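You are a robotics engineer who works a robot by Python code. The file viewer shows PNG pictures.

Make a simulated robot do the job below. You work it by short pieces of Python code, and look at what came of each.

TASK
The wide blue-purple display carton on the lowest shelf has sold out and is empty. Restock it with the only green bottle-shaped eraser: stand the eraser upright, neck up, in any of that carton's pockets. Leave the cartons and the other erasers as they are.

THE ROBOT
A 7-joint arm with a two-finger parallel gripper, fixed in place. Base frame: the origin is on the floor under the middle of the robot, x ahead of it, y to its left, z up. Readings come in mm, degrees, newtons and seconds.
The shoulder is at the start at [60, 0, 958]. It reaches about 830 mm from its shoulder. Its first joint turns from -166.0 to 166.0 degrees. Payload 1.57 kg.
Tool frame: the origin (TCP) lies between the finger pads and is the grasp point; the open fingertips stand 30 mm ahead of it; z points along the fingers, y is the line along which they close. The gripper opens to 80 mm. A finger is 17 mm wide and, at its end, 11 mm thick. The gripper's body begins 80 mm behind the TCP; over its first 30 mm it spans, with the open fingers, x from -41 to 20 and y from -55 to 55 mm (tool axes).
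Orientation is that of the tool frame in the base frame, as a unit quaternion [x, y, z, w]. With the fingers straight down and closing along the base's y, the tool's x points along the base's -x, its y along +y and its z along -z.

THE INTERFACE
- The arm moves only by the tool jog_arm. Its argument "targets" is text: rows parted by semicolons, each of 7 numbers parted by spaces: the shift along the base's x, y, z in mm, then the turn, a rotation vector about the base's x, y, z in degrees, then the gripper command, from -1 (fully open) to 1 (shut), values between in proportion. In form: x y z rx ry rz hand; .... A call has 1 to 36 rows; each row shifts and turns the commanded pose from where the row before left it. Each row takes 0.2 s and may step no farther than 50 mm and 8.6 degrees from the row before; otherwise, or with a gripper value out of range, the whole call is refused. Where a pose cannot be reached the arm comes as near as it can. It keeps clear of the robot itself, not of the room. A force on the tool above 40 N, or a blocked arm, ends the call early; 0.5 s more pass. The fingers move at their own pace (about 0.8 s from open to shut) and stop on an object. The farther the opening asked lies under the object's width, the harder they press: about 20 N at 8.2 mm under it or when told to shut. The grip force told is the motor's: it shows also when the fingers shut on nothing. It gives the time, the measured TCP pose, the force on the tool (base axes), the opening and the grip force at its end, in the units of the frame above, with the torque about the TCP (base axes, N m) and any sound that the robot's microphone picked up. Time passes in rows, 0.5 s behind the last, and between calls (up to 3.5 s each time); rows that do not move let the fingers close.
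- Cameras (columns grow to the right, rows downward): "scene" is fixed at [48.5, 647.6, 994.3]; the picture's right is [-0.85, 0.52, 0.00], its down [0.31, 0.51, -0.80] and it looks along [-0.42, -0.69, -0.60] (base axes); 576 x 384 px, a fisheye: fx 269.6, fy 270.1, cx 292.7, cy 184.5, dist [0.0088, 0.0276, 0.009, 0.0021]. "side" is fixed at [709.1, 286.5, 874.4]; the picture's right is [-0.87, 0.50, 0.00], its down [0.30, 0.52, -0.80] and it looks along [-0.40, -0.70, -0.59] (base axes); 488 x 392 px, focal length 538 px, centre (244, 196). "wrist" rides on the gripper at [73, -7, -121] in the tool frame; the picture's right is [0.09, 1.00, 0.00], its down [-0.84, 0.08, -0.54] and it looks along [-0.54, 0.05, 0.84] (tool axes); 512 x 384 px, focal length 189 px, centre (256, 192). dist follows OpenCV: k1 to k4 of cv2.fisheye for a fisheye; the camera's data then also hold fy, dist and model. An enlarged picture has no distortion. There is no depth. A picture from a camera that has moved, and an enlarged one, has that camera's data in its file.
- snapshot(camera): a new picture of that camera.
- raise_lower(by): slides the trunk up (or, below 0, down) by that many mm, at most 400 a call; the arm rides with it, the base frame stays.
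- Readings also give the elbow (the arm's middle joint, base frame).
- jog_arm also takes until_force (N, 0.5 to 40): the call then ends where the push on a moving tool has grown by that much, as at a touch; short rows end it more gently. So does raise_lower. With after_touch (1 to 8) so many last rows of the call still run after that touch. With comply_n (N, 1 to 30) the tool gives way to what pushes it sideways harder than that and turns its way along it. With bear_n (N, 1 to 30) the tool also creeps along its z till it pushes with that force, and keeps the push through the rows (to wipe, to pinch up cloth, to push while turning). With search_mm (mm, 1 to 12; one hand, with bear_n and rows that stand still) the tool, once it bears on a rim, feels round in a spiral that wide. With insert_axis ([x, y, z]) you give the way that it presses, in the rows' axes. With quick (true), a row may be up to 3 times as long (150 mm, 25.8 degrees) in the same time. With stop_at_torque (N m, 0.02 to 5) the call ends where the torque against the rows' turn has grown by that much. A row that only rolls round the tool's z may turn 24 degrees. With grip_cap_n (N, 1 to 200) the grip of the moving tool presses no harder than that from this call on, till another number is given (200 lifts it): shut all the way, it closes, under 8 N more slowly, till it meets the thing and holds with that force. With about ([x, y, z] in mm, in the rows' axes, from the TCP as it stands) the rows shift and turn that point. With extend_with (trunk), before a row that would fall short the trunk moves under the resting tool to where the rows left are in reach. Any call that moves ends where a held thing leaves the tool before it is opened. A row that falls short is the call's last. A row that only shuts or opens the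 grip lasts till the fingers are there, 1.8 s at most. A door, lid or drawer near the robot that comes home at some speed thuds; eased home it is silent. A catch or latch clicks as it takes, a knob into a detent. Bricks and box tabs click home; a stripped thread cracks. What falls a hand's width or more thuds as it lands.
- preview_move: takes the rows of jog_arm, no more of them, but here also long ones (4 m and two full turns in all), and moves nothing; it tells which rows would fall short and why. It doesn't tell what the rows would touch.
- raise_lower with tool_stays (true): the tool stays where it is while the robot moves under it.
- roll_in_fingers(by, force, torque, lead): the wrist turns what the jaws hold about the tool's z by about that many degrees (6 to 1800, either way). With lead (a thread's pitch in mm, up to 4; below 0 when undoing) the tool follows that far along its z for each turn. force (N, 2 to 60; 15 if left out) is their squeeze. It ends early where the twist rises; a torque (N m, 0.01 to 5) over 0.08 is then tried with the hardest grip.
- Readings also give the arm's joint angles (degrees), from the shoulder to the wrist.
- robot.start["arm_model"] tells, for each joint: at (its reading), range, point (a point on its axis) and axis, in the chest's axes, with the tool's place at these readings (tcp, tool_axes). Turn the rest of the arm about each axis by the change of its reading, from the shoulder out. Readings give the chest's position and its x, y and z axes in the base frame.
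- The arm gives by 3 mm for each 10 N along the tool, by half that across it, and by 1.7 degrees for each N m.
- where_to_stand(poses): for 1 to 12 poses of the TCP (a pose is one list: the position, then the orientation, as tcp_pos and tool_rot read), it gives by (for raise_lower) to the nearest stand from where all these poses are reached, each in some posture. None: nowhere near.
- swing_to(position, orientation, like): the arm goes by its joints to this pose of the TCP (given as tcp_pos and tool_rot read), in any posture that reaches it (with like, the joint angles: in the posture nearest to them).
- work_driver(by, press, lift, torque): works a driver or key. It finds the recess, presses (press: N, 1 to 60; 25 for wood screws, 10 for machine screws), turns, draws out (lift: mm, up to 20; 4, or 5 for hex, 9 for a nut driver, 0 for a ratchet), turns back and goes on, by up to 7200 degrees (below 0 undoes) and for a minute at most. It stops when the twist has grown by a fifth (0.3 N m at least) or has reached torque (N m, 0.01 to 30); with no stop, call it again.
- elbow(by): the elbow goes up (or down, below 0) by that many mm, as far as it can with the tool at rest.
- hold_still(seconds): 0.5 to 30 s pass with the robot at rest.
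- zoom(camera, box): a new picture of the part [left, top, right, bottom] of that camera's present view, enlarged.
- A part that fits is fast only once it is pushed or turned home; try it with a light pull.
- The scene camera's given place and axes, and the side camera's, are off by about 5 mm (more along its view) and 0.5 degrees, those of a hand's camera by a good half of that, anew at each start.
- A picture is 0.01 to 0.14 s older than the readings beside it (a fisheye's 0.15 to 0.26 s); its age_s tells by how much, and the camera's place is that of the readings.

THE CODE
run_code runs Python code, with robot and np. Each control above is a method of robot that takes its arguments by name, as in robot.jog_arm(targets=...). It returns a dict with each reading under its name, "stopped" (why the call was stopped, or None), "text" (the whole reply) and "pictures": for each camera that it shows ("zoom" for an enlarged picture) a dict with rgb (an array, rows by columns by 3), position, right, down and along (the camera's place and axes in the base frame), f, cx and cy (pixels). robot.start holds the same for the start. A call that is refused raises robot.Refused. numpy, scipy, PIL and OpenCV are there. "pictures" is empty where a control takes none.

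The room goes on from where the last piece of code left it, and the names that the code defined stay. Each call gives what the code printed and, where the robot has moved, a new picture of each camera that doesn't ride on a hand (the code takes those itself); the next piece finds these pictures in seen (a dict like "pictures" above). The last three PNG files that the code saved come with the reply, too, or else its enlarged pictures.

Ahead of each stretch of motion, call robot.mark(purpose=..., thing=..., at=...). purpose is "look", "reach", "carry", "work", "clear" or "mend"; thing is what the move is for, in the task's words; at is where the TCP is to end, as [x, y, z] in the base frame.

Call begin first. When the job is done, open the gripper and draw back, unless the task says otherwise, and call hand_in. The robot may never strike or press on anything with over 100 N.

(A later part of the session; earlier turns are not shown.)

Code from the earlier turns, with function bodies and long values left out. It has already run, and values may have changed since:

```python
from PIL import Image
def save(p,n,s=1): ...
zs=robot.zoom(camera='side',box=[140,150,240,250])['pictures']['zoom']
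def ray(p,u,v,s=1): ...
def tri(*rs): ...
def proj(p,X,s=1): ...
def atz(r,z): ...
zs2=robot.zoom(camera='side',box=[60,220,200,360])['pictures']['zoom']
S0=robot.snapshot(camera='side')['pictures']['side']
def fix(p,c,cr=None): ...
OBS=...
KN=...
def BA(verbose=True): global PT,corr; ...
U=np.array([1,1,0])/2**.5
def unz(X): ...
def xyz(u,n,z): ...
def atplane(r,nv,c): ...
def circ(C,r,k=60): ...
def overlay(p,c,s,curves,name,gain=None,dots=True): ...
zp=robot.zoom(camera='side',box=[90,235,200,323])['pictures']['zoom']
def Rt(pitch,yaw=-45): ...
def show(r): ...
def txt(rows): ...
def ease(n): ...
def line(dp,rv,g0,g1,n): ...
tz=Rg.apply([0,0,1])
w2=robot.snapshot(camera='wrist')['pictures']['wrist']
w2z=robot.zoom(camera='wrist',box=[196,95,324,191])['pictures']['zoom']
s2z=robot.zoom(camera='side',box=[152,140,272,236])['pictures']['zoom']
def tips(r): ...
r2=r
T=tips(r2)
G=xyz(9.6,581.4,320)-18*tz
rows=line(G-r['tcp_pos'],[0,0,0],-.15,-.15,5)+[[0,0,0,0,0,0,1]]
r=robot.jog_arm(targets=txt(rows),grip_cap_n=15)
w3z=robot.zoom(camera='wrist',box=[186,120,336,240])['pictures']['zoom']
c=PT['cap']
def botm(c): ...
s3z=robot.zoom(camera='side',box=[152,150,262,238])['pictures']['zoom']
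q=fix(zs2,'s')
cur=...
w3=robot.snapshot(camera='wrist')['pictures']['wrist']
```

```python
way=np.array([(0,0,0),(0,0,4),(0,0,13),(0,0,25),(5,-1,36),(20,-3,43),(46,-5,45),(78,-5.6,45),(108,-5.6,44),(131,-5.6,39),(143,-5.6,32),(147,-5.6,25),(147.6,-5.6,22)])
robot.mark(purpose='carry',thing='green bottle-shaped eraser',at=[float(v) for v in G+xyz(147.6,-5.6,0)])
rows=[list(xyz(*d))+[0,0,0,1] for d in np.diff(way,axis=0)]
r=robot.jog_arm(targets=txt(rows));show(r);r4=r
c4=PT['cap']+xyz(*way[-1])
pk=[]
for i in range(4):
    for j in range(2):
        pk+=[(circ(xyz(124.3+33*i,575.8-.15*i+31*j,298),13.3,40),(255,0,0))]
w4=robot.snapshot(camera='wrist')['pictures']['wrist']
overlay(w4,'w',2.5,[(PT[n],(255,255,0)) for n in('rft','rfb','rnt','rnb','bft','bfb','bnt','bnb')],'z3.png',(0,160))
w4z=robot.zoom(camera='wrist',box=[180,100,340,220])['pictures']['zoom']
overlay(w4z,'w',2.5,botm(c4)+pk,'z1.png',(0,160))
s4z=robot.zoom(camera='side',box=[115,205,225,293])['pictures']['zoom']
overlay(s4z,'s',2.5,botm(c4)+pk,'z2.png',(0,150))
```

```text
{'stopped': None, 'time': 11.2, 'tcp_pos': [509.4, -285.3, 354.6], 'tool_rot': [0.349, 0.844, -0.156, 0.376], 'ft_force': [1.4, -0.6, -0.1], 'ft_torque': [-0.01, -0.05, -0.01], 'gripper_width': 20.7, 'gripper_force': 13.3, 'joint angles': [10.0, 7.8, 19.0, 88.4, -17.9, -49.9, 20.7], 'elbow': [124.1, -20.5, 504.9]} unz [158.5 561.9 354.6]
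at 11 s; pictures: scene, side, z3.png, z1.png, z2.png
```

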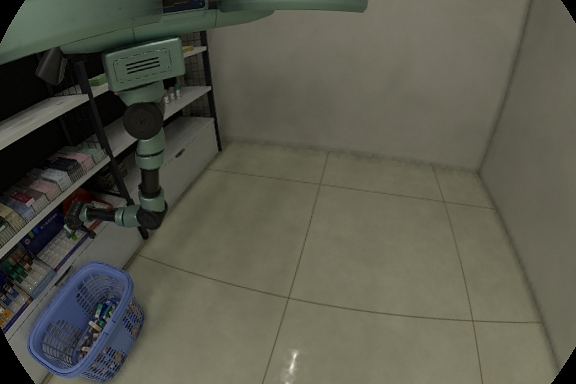

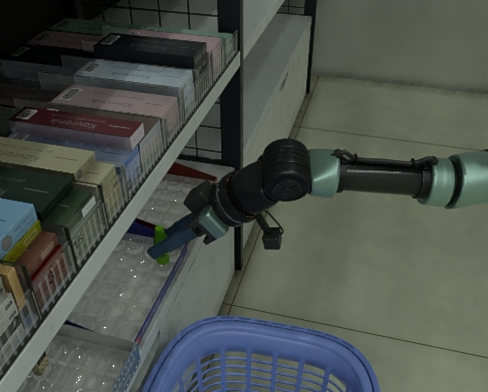

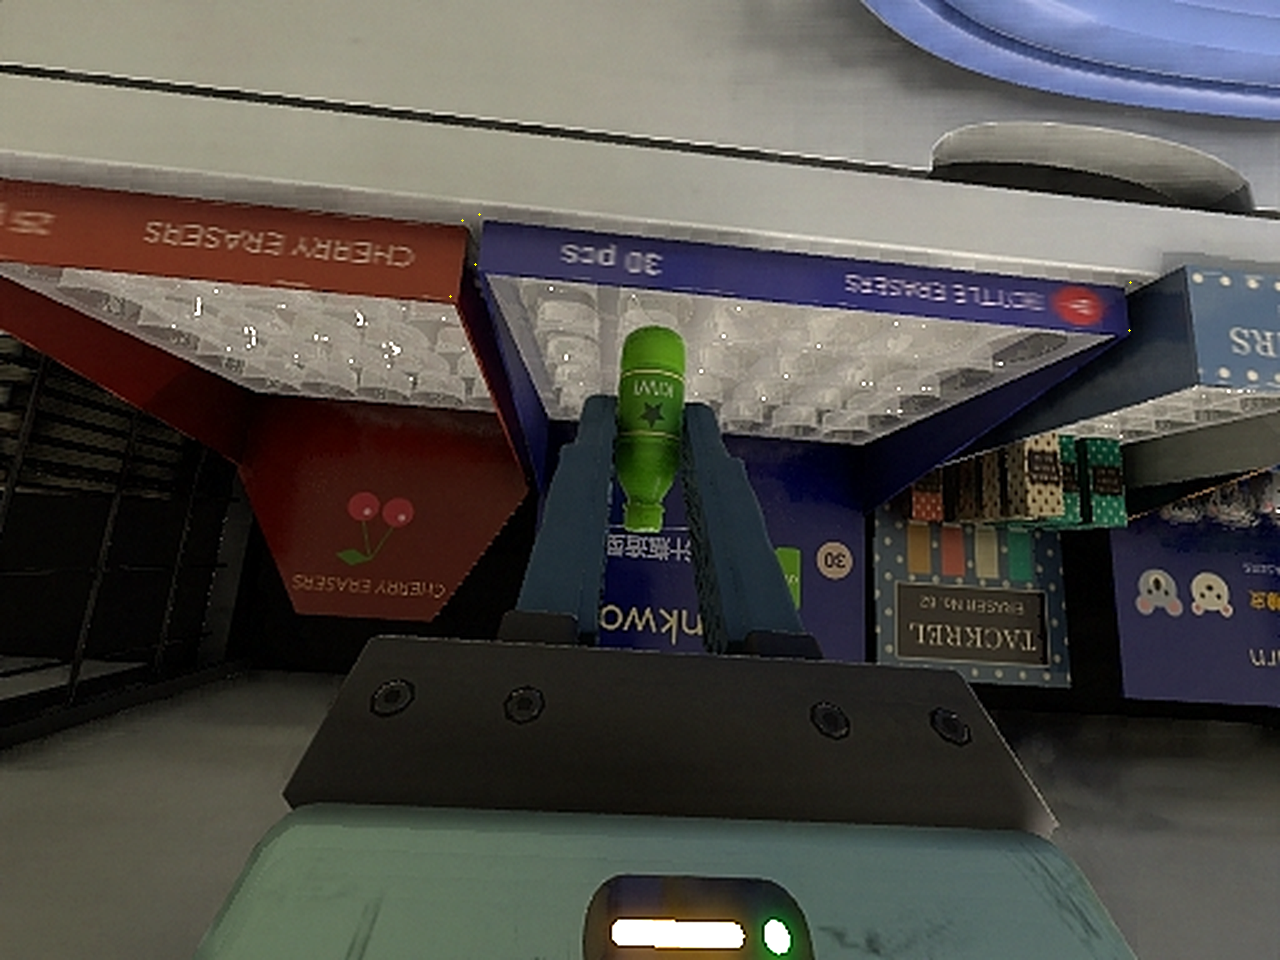

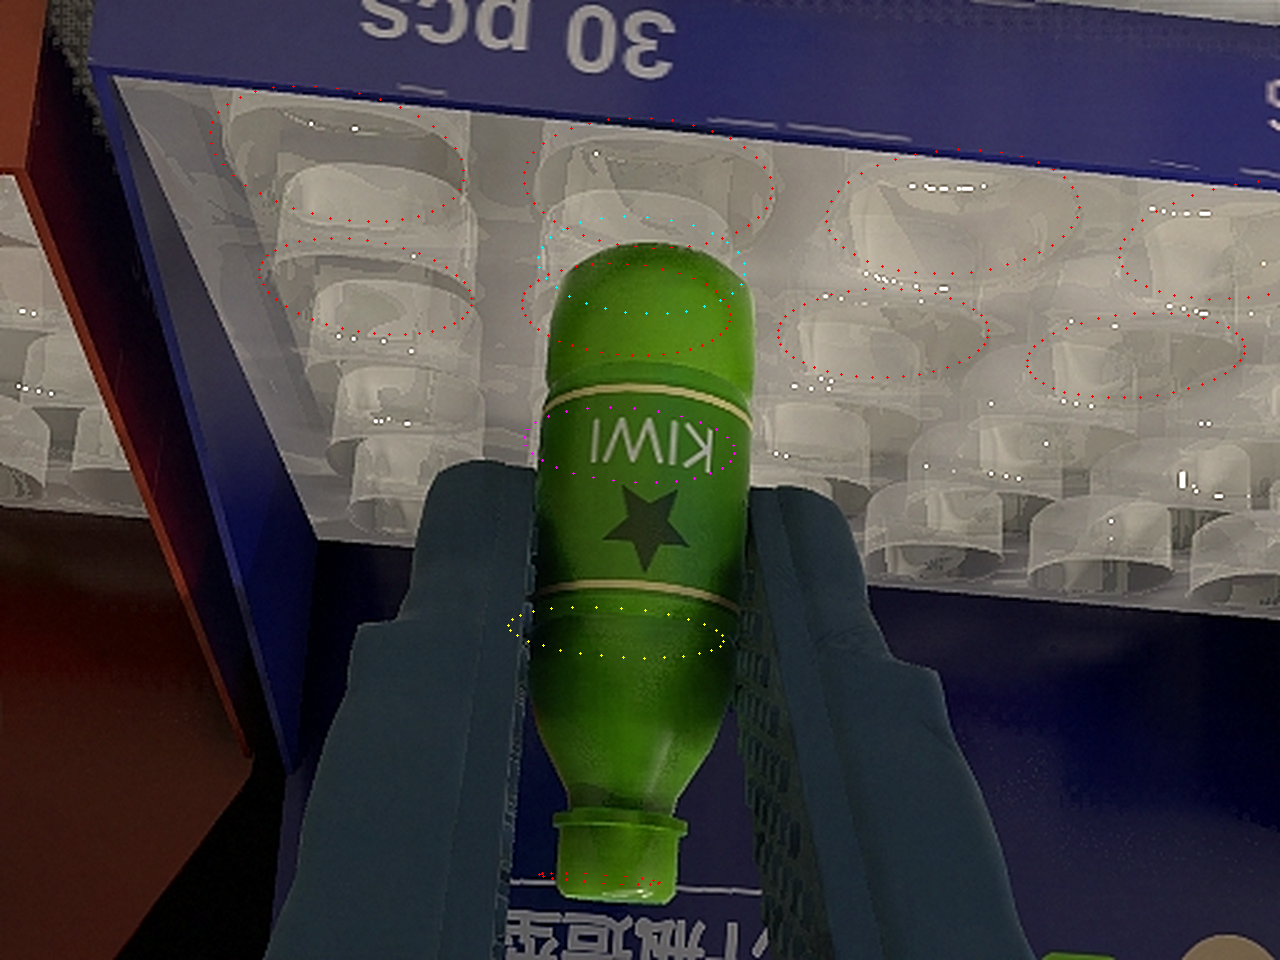

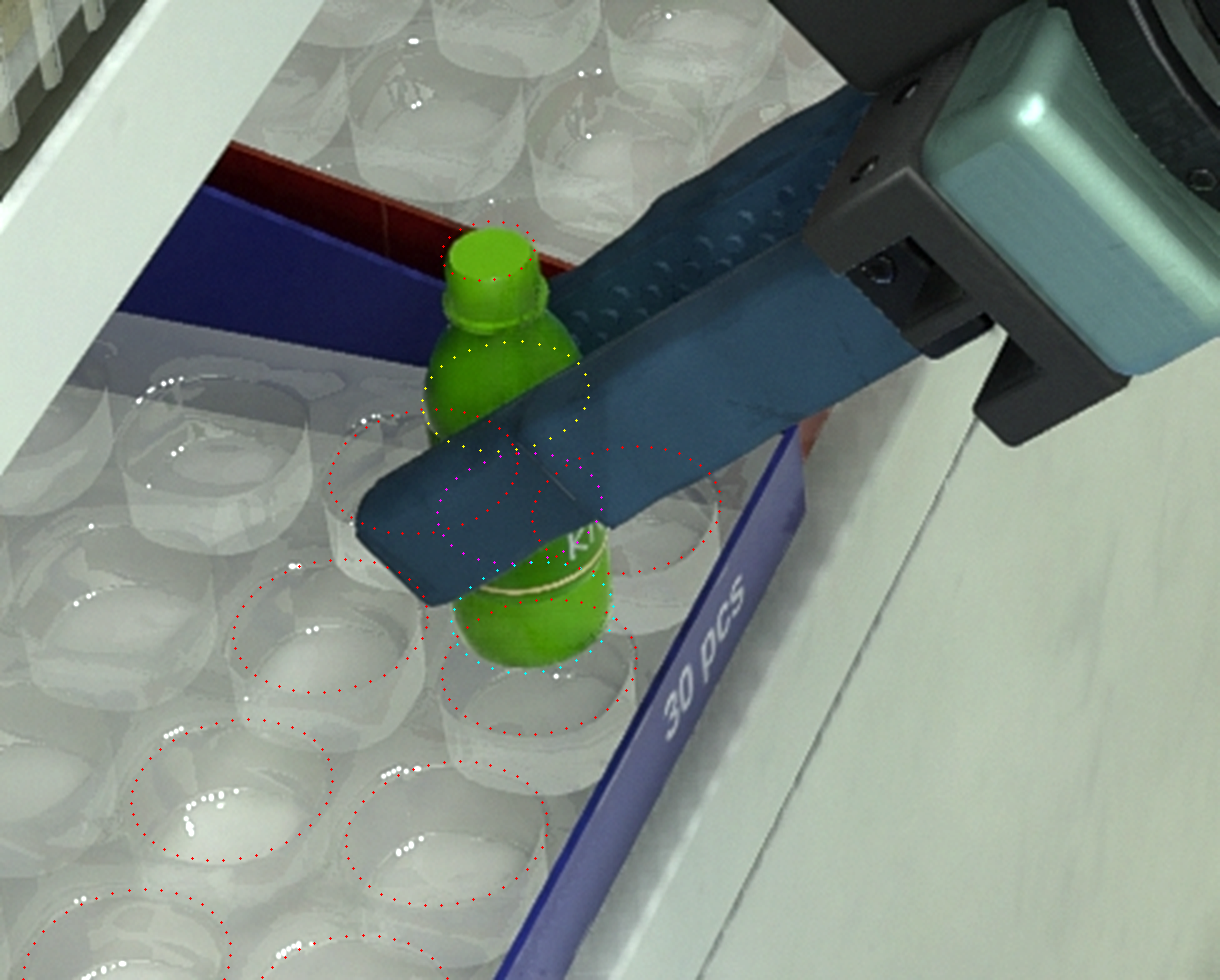

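```python
rows=[[0,0,-d,0,0,0,1] for d in (4,5,5,4,2,1.5,1,1,.5)]
r=robot.jog_arm(targets=txt(rows),until_force=3);show(r);r5=r
c5=PT['cap']+xyz(147.6,-5.6,0)
w5z=robot.zoom(camera='wrist',box=[180,100,340,220])['pictures']['zoom']
overlay(w5z,'w',2.5,[],'z1.png',(0,160))
s5z=robot.zoom(camera='side',box=[115,205,225,293])['pictures']['zoom']
overlay(s5z,'s',2.5,botm(c5)+pk,'z2.png',(0,150))
```

```text
{'stopped': None, 'time': 13.1, 'tcp_pos': [510.1, -286.7, 331.2], 'tool_rot': [0.349, 0.844, -0.156, 0.376], 'ft_force': [-0.8, 0.7, 2.1], 'ft_torque': [0.0, 0.03, -0.03], 'gripper_width': 20.7, 'gripper_force': 13.6, 'joint angles': [10.2, 8.0, 19.1, 83.9, -19.0, -45.6, 22.3], 'elbow': [124.3, -22.7, 502.0]} unz [158.  563.4 331.2]
at 13 s; pictures: scene, side, z1.png, z2.png
```

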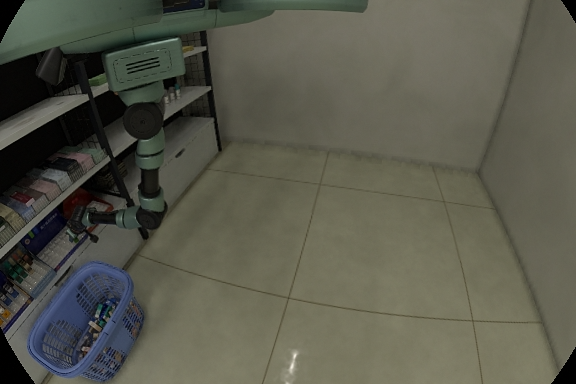

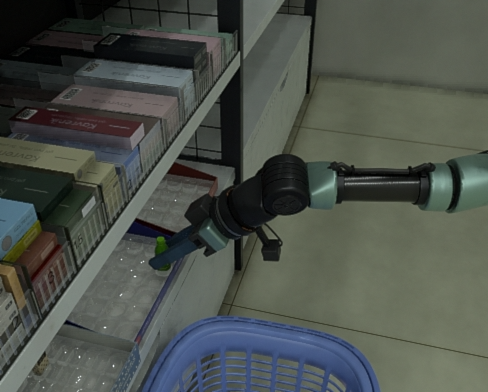

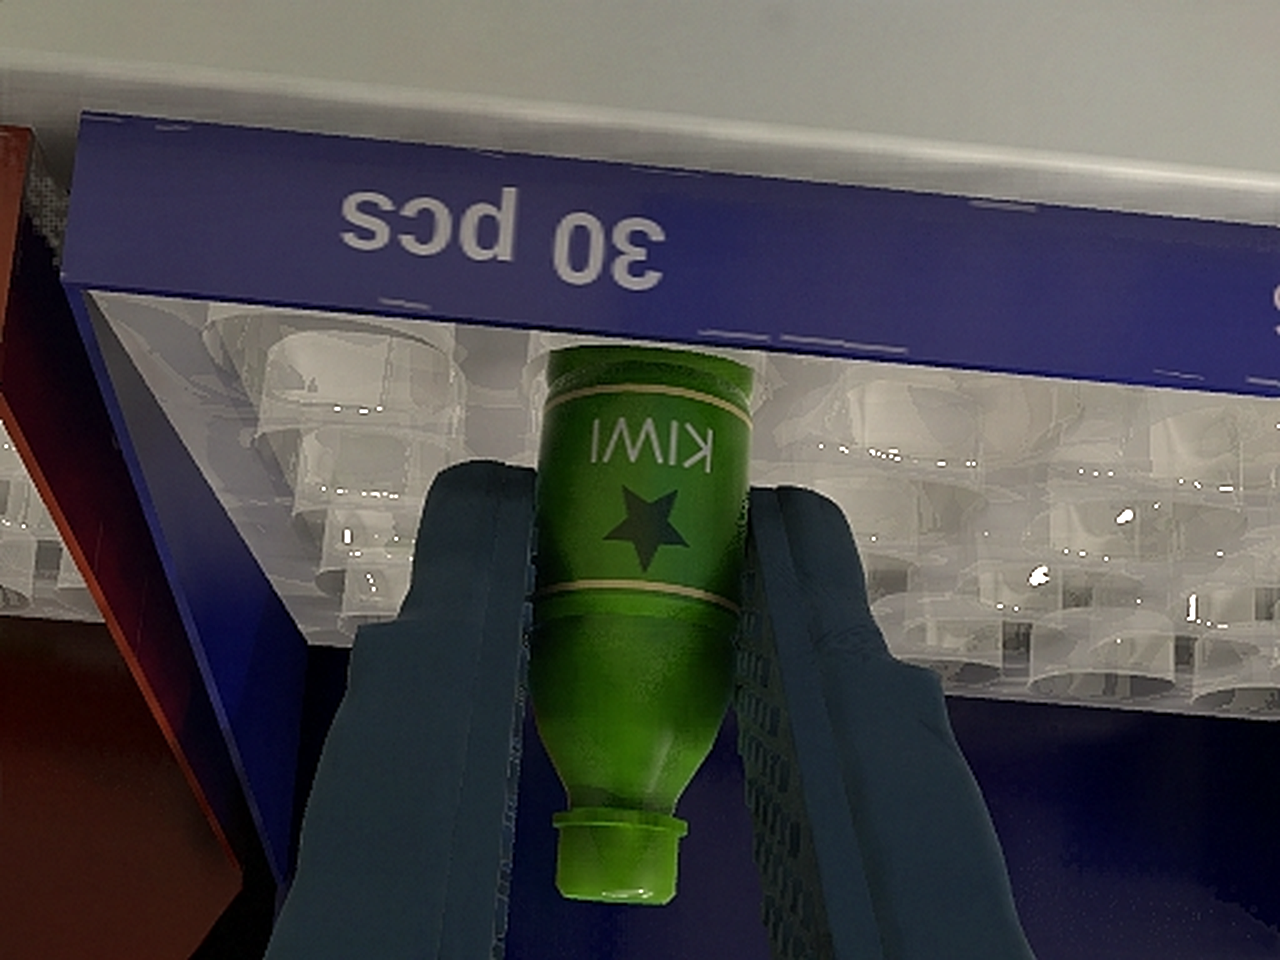

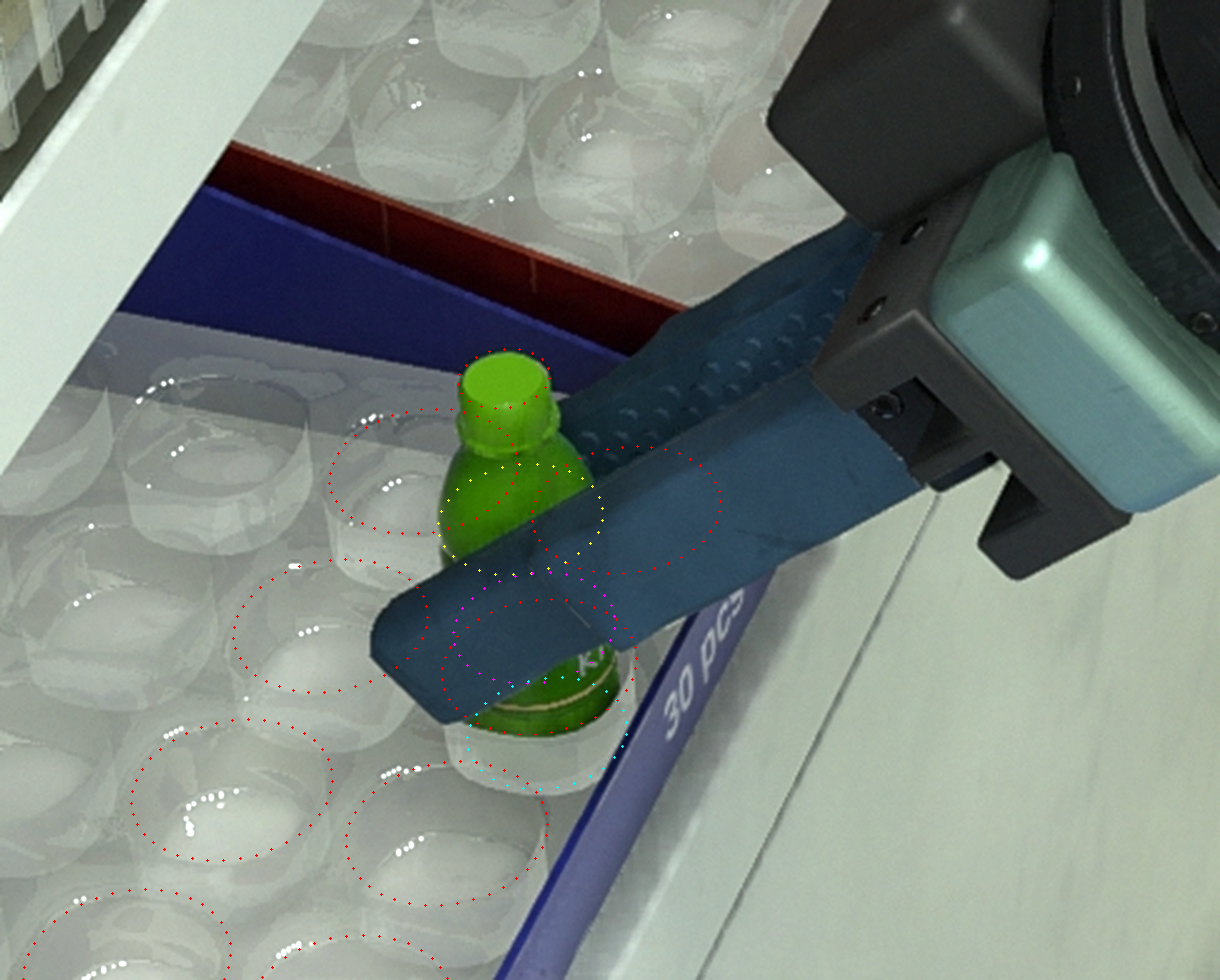

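```python
back=-130*tz
robot.mark(purpose='clear',thing='green bottle-shaped eraser',at=[float(v) for v in np.array(r['tcp_pos'])+back])
rows=[[0,0,0,0,0,0,-.1]]+line(back,[0,0,0],-.1,-1,7)
r=robot.jog_arm(targets=txt(rows));show(r)
s6z=robot.zoom(camera='side',box=[115,205,225,293])['pictures']['zoom']
overlay(s6z,'s',2.5,botm(c5),'z2.png',(0,150))
w6=robot.snapshot(camera='wrist')['pictures']['wrist'];save(w6,'w.png',2)
S1=robot.snapshot(camera='side')['pictures']['side']
Image.fromarray(np.hstack([S0['rgb'][120:,:300],S1['rgb'][120:,:300]])).resize((1500,680),Image.LANCZOS).save('z1.png')
```

```text
{'stopped': None, 'time': 15.6, 'tcp_pos': [440.0, -217.5, 417.7], 'tool_rot': [0.348, 0.846, -0.154, 0.374], 'ft_force': [-0.9, 0.2, -0.1], 'ft_torque': [0.01, 0.03, -0.02], 'gripper_width': 78.2, 'gripper_force': 0.0, 'joint angles': [5.2, -8.4, 14.1, 117.8, -18.9, -66.5, 27.2], 'elbow': [45.2, -7.0, 496.3]} unz [157.3 464.9 417.7]
at 16 s; pictures: scene, side, z2.png, w.png, z1.png
```

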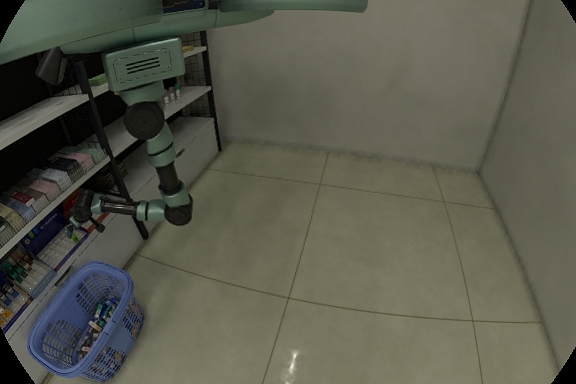

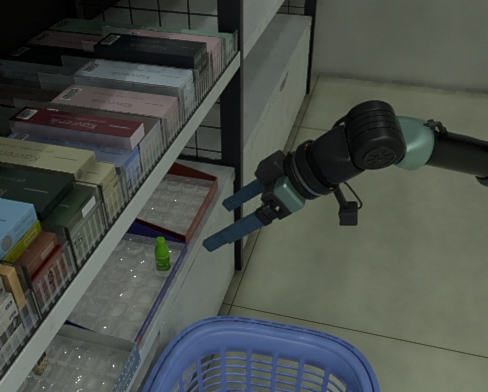

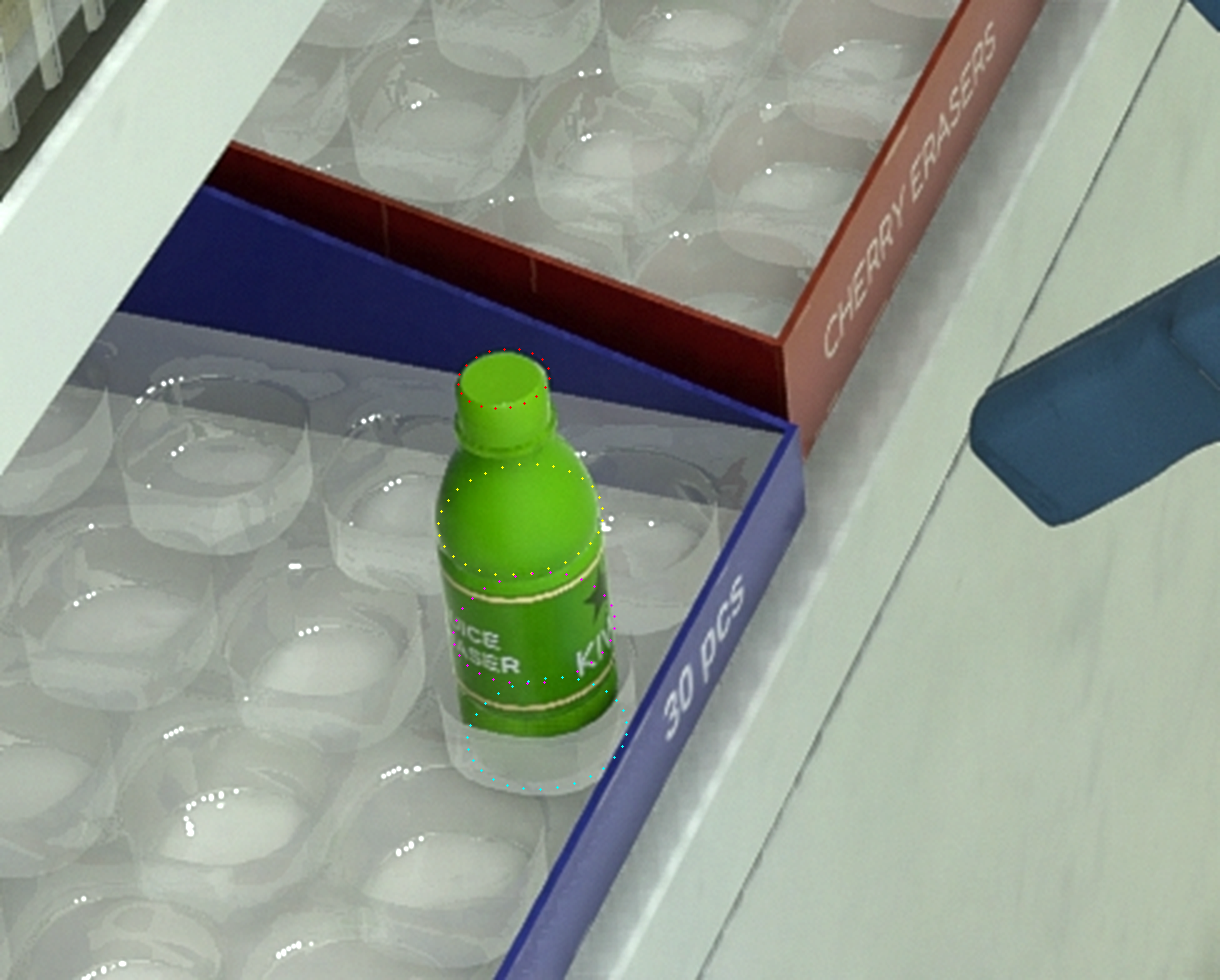

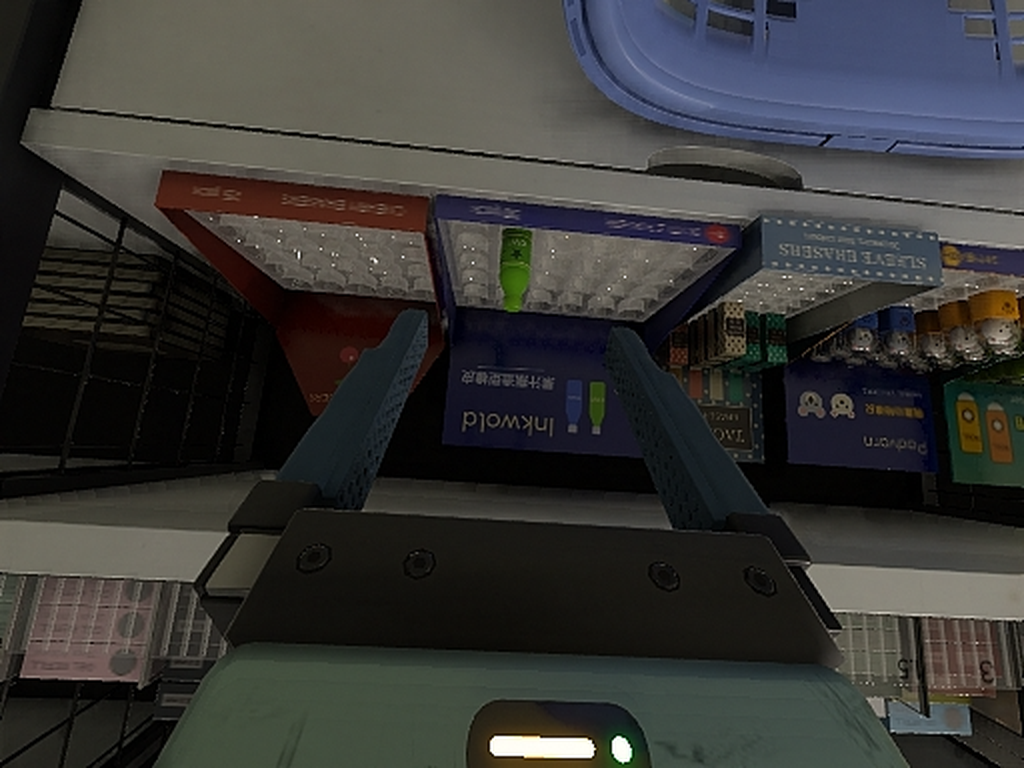

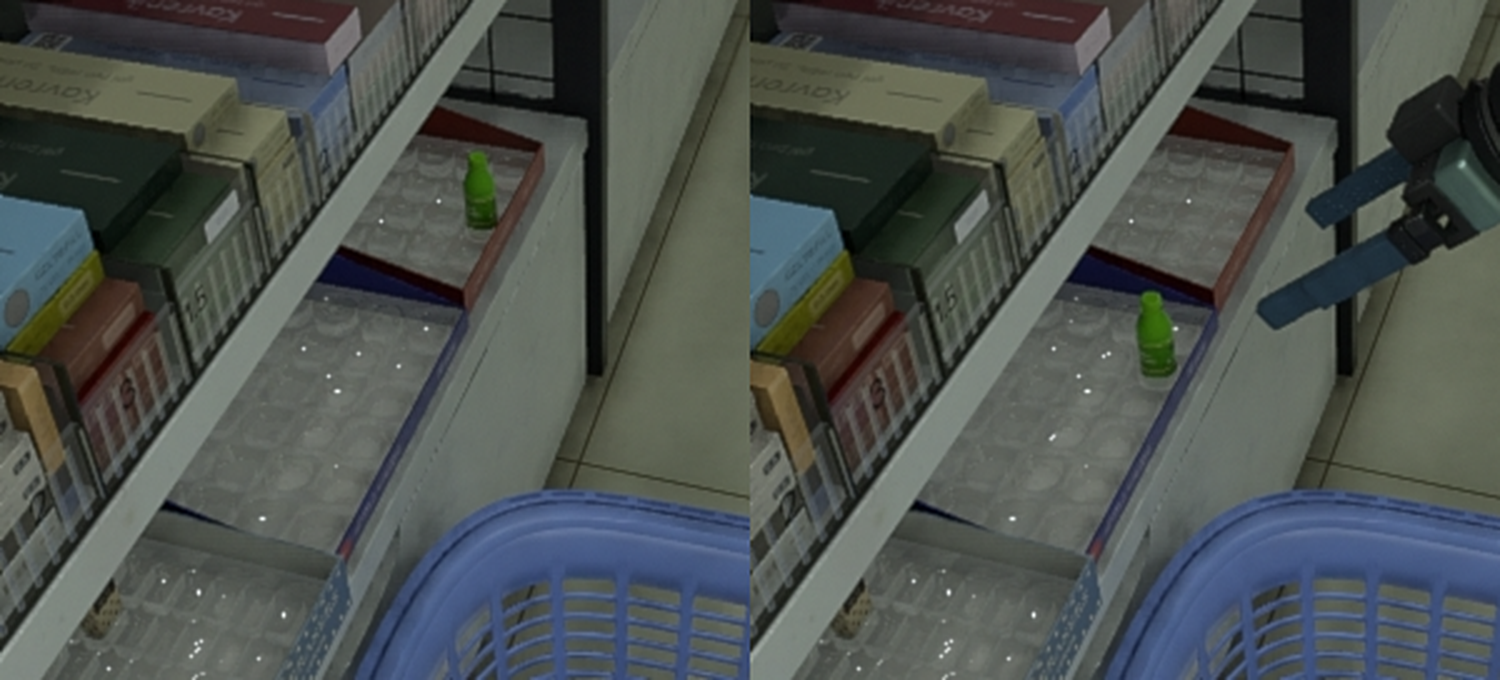

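Request:
hand_in()

```text
Handed in.
```

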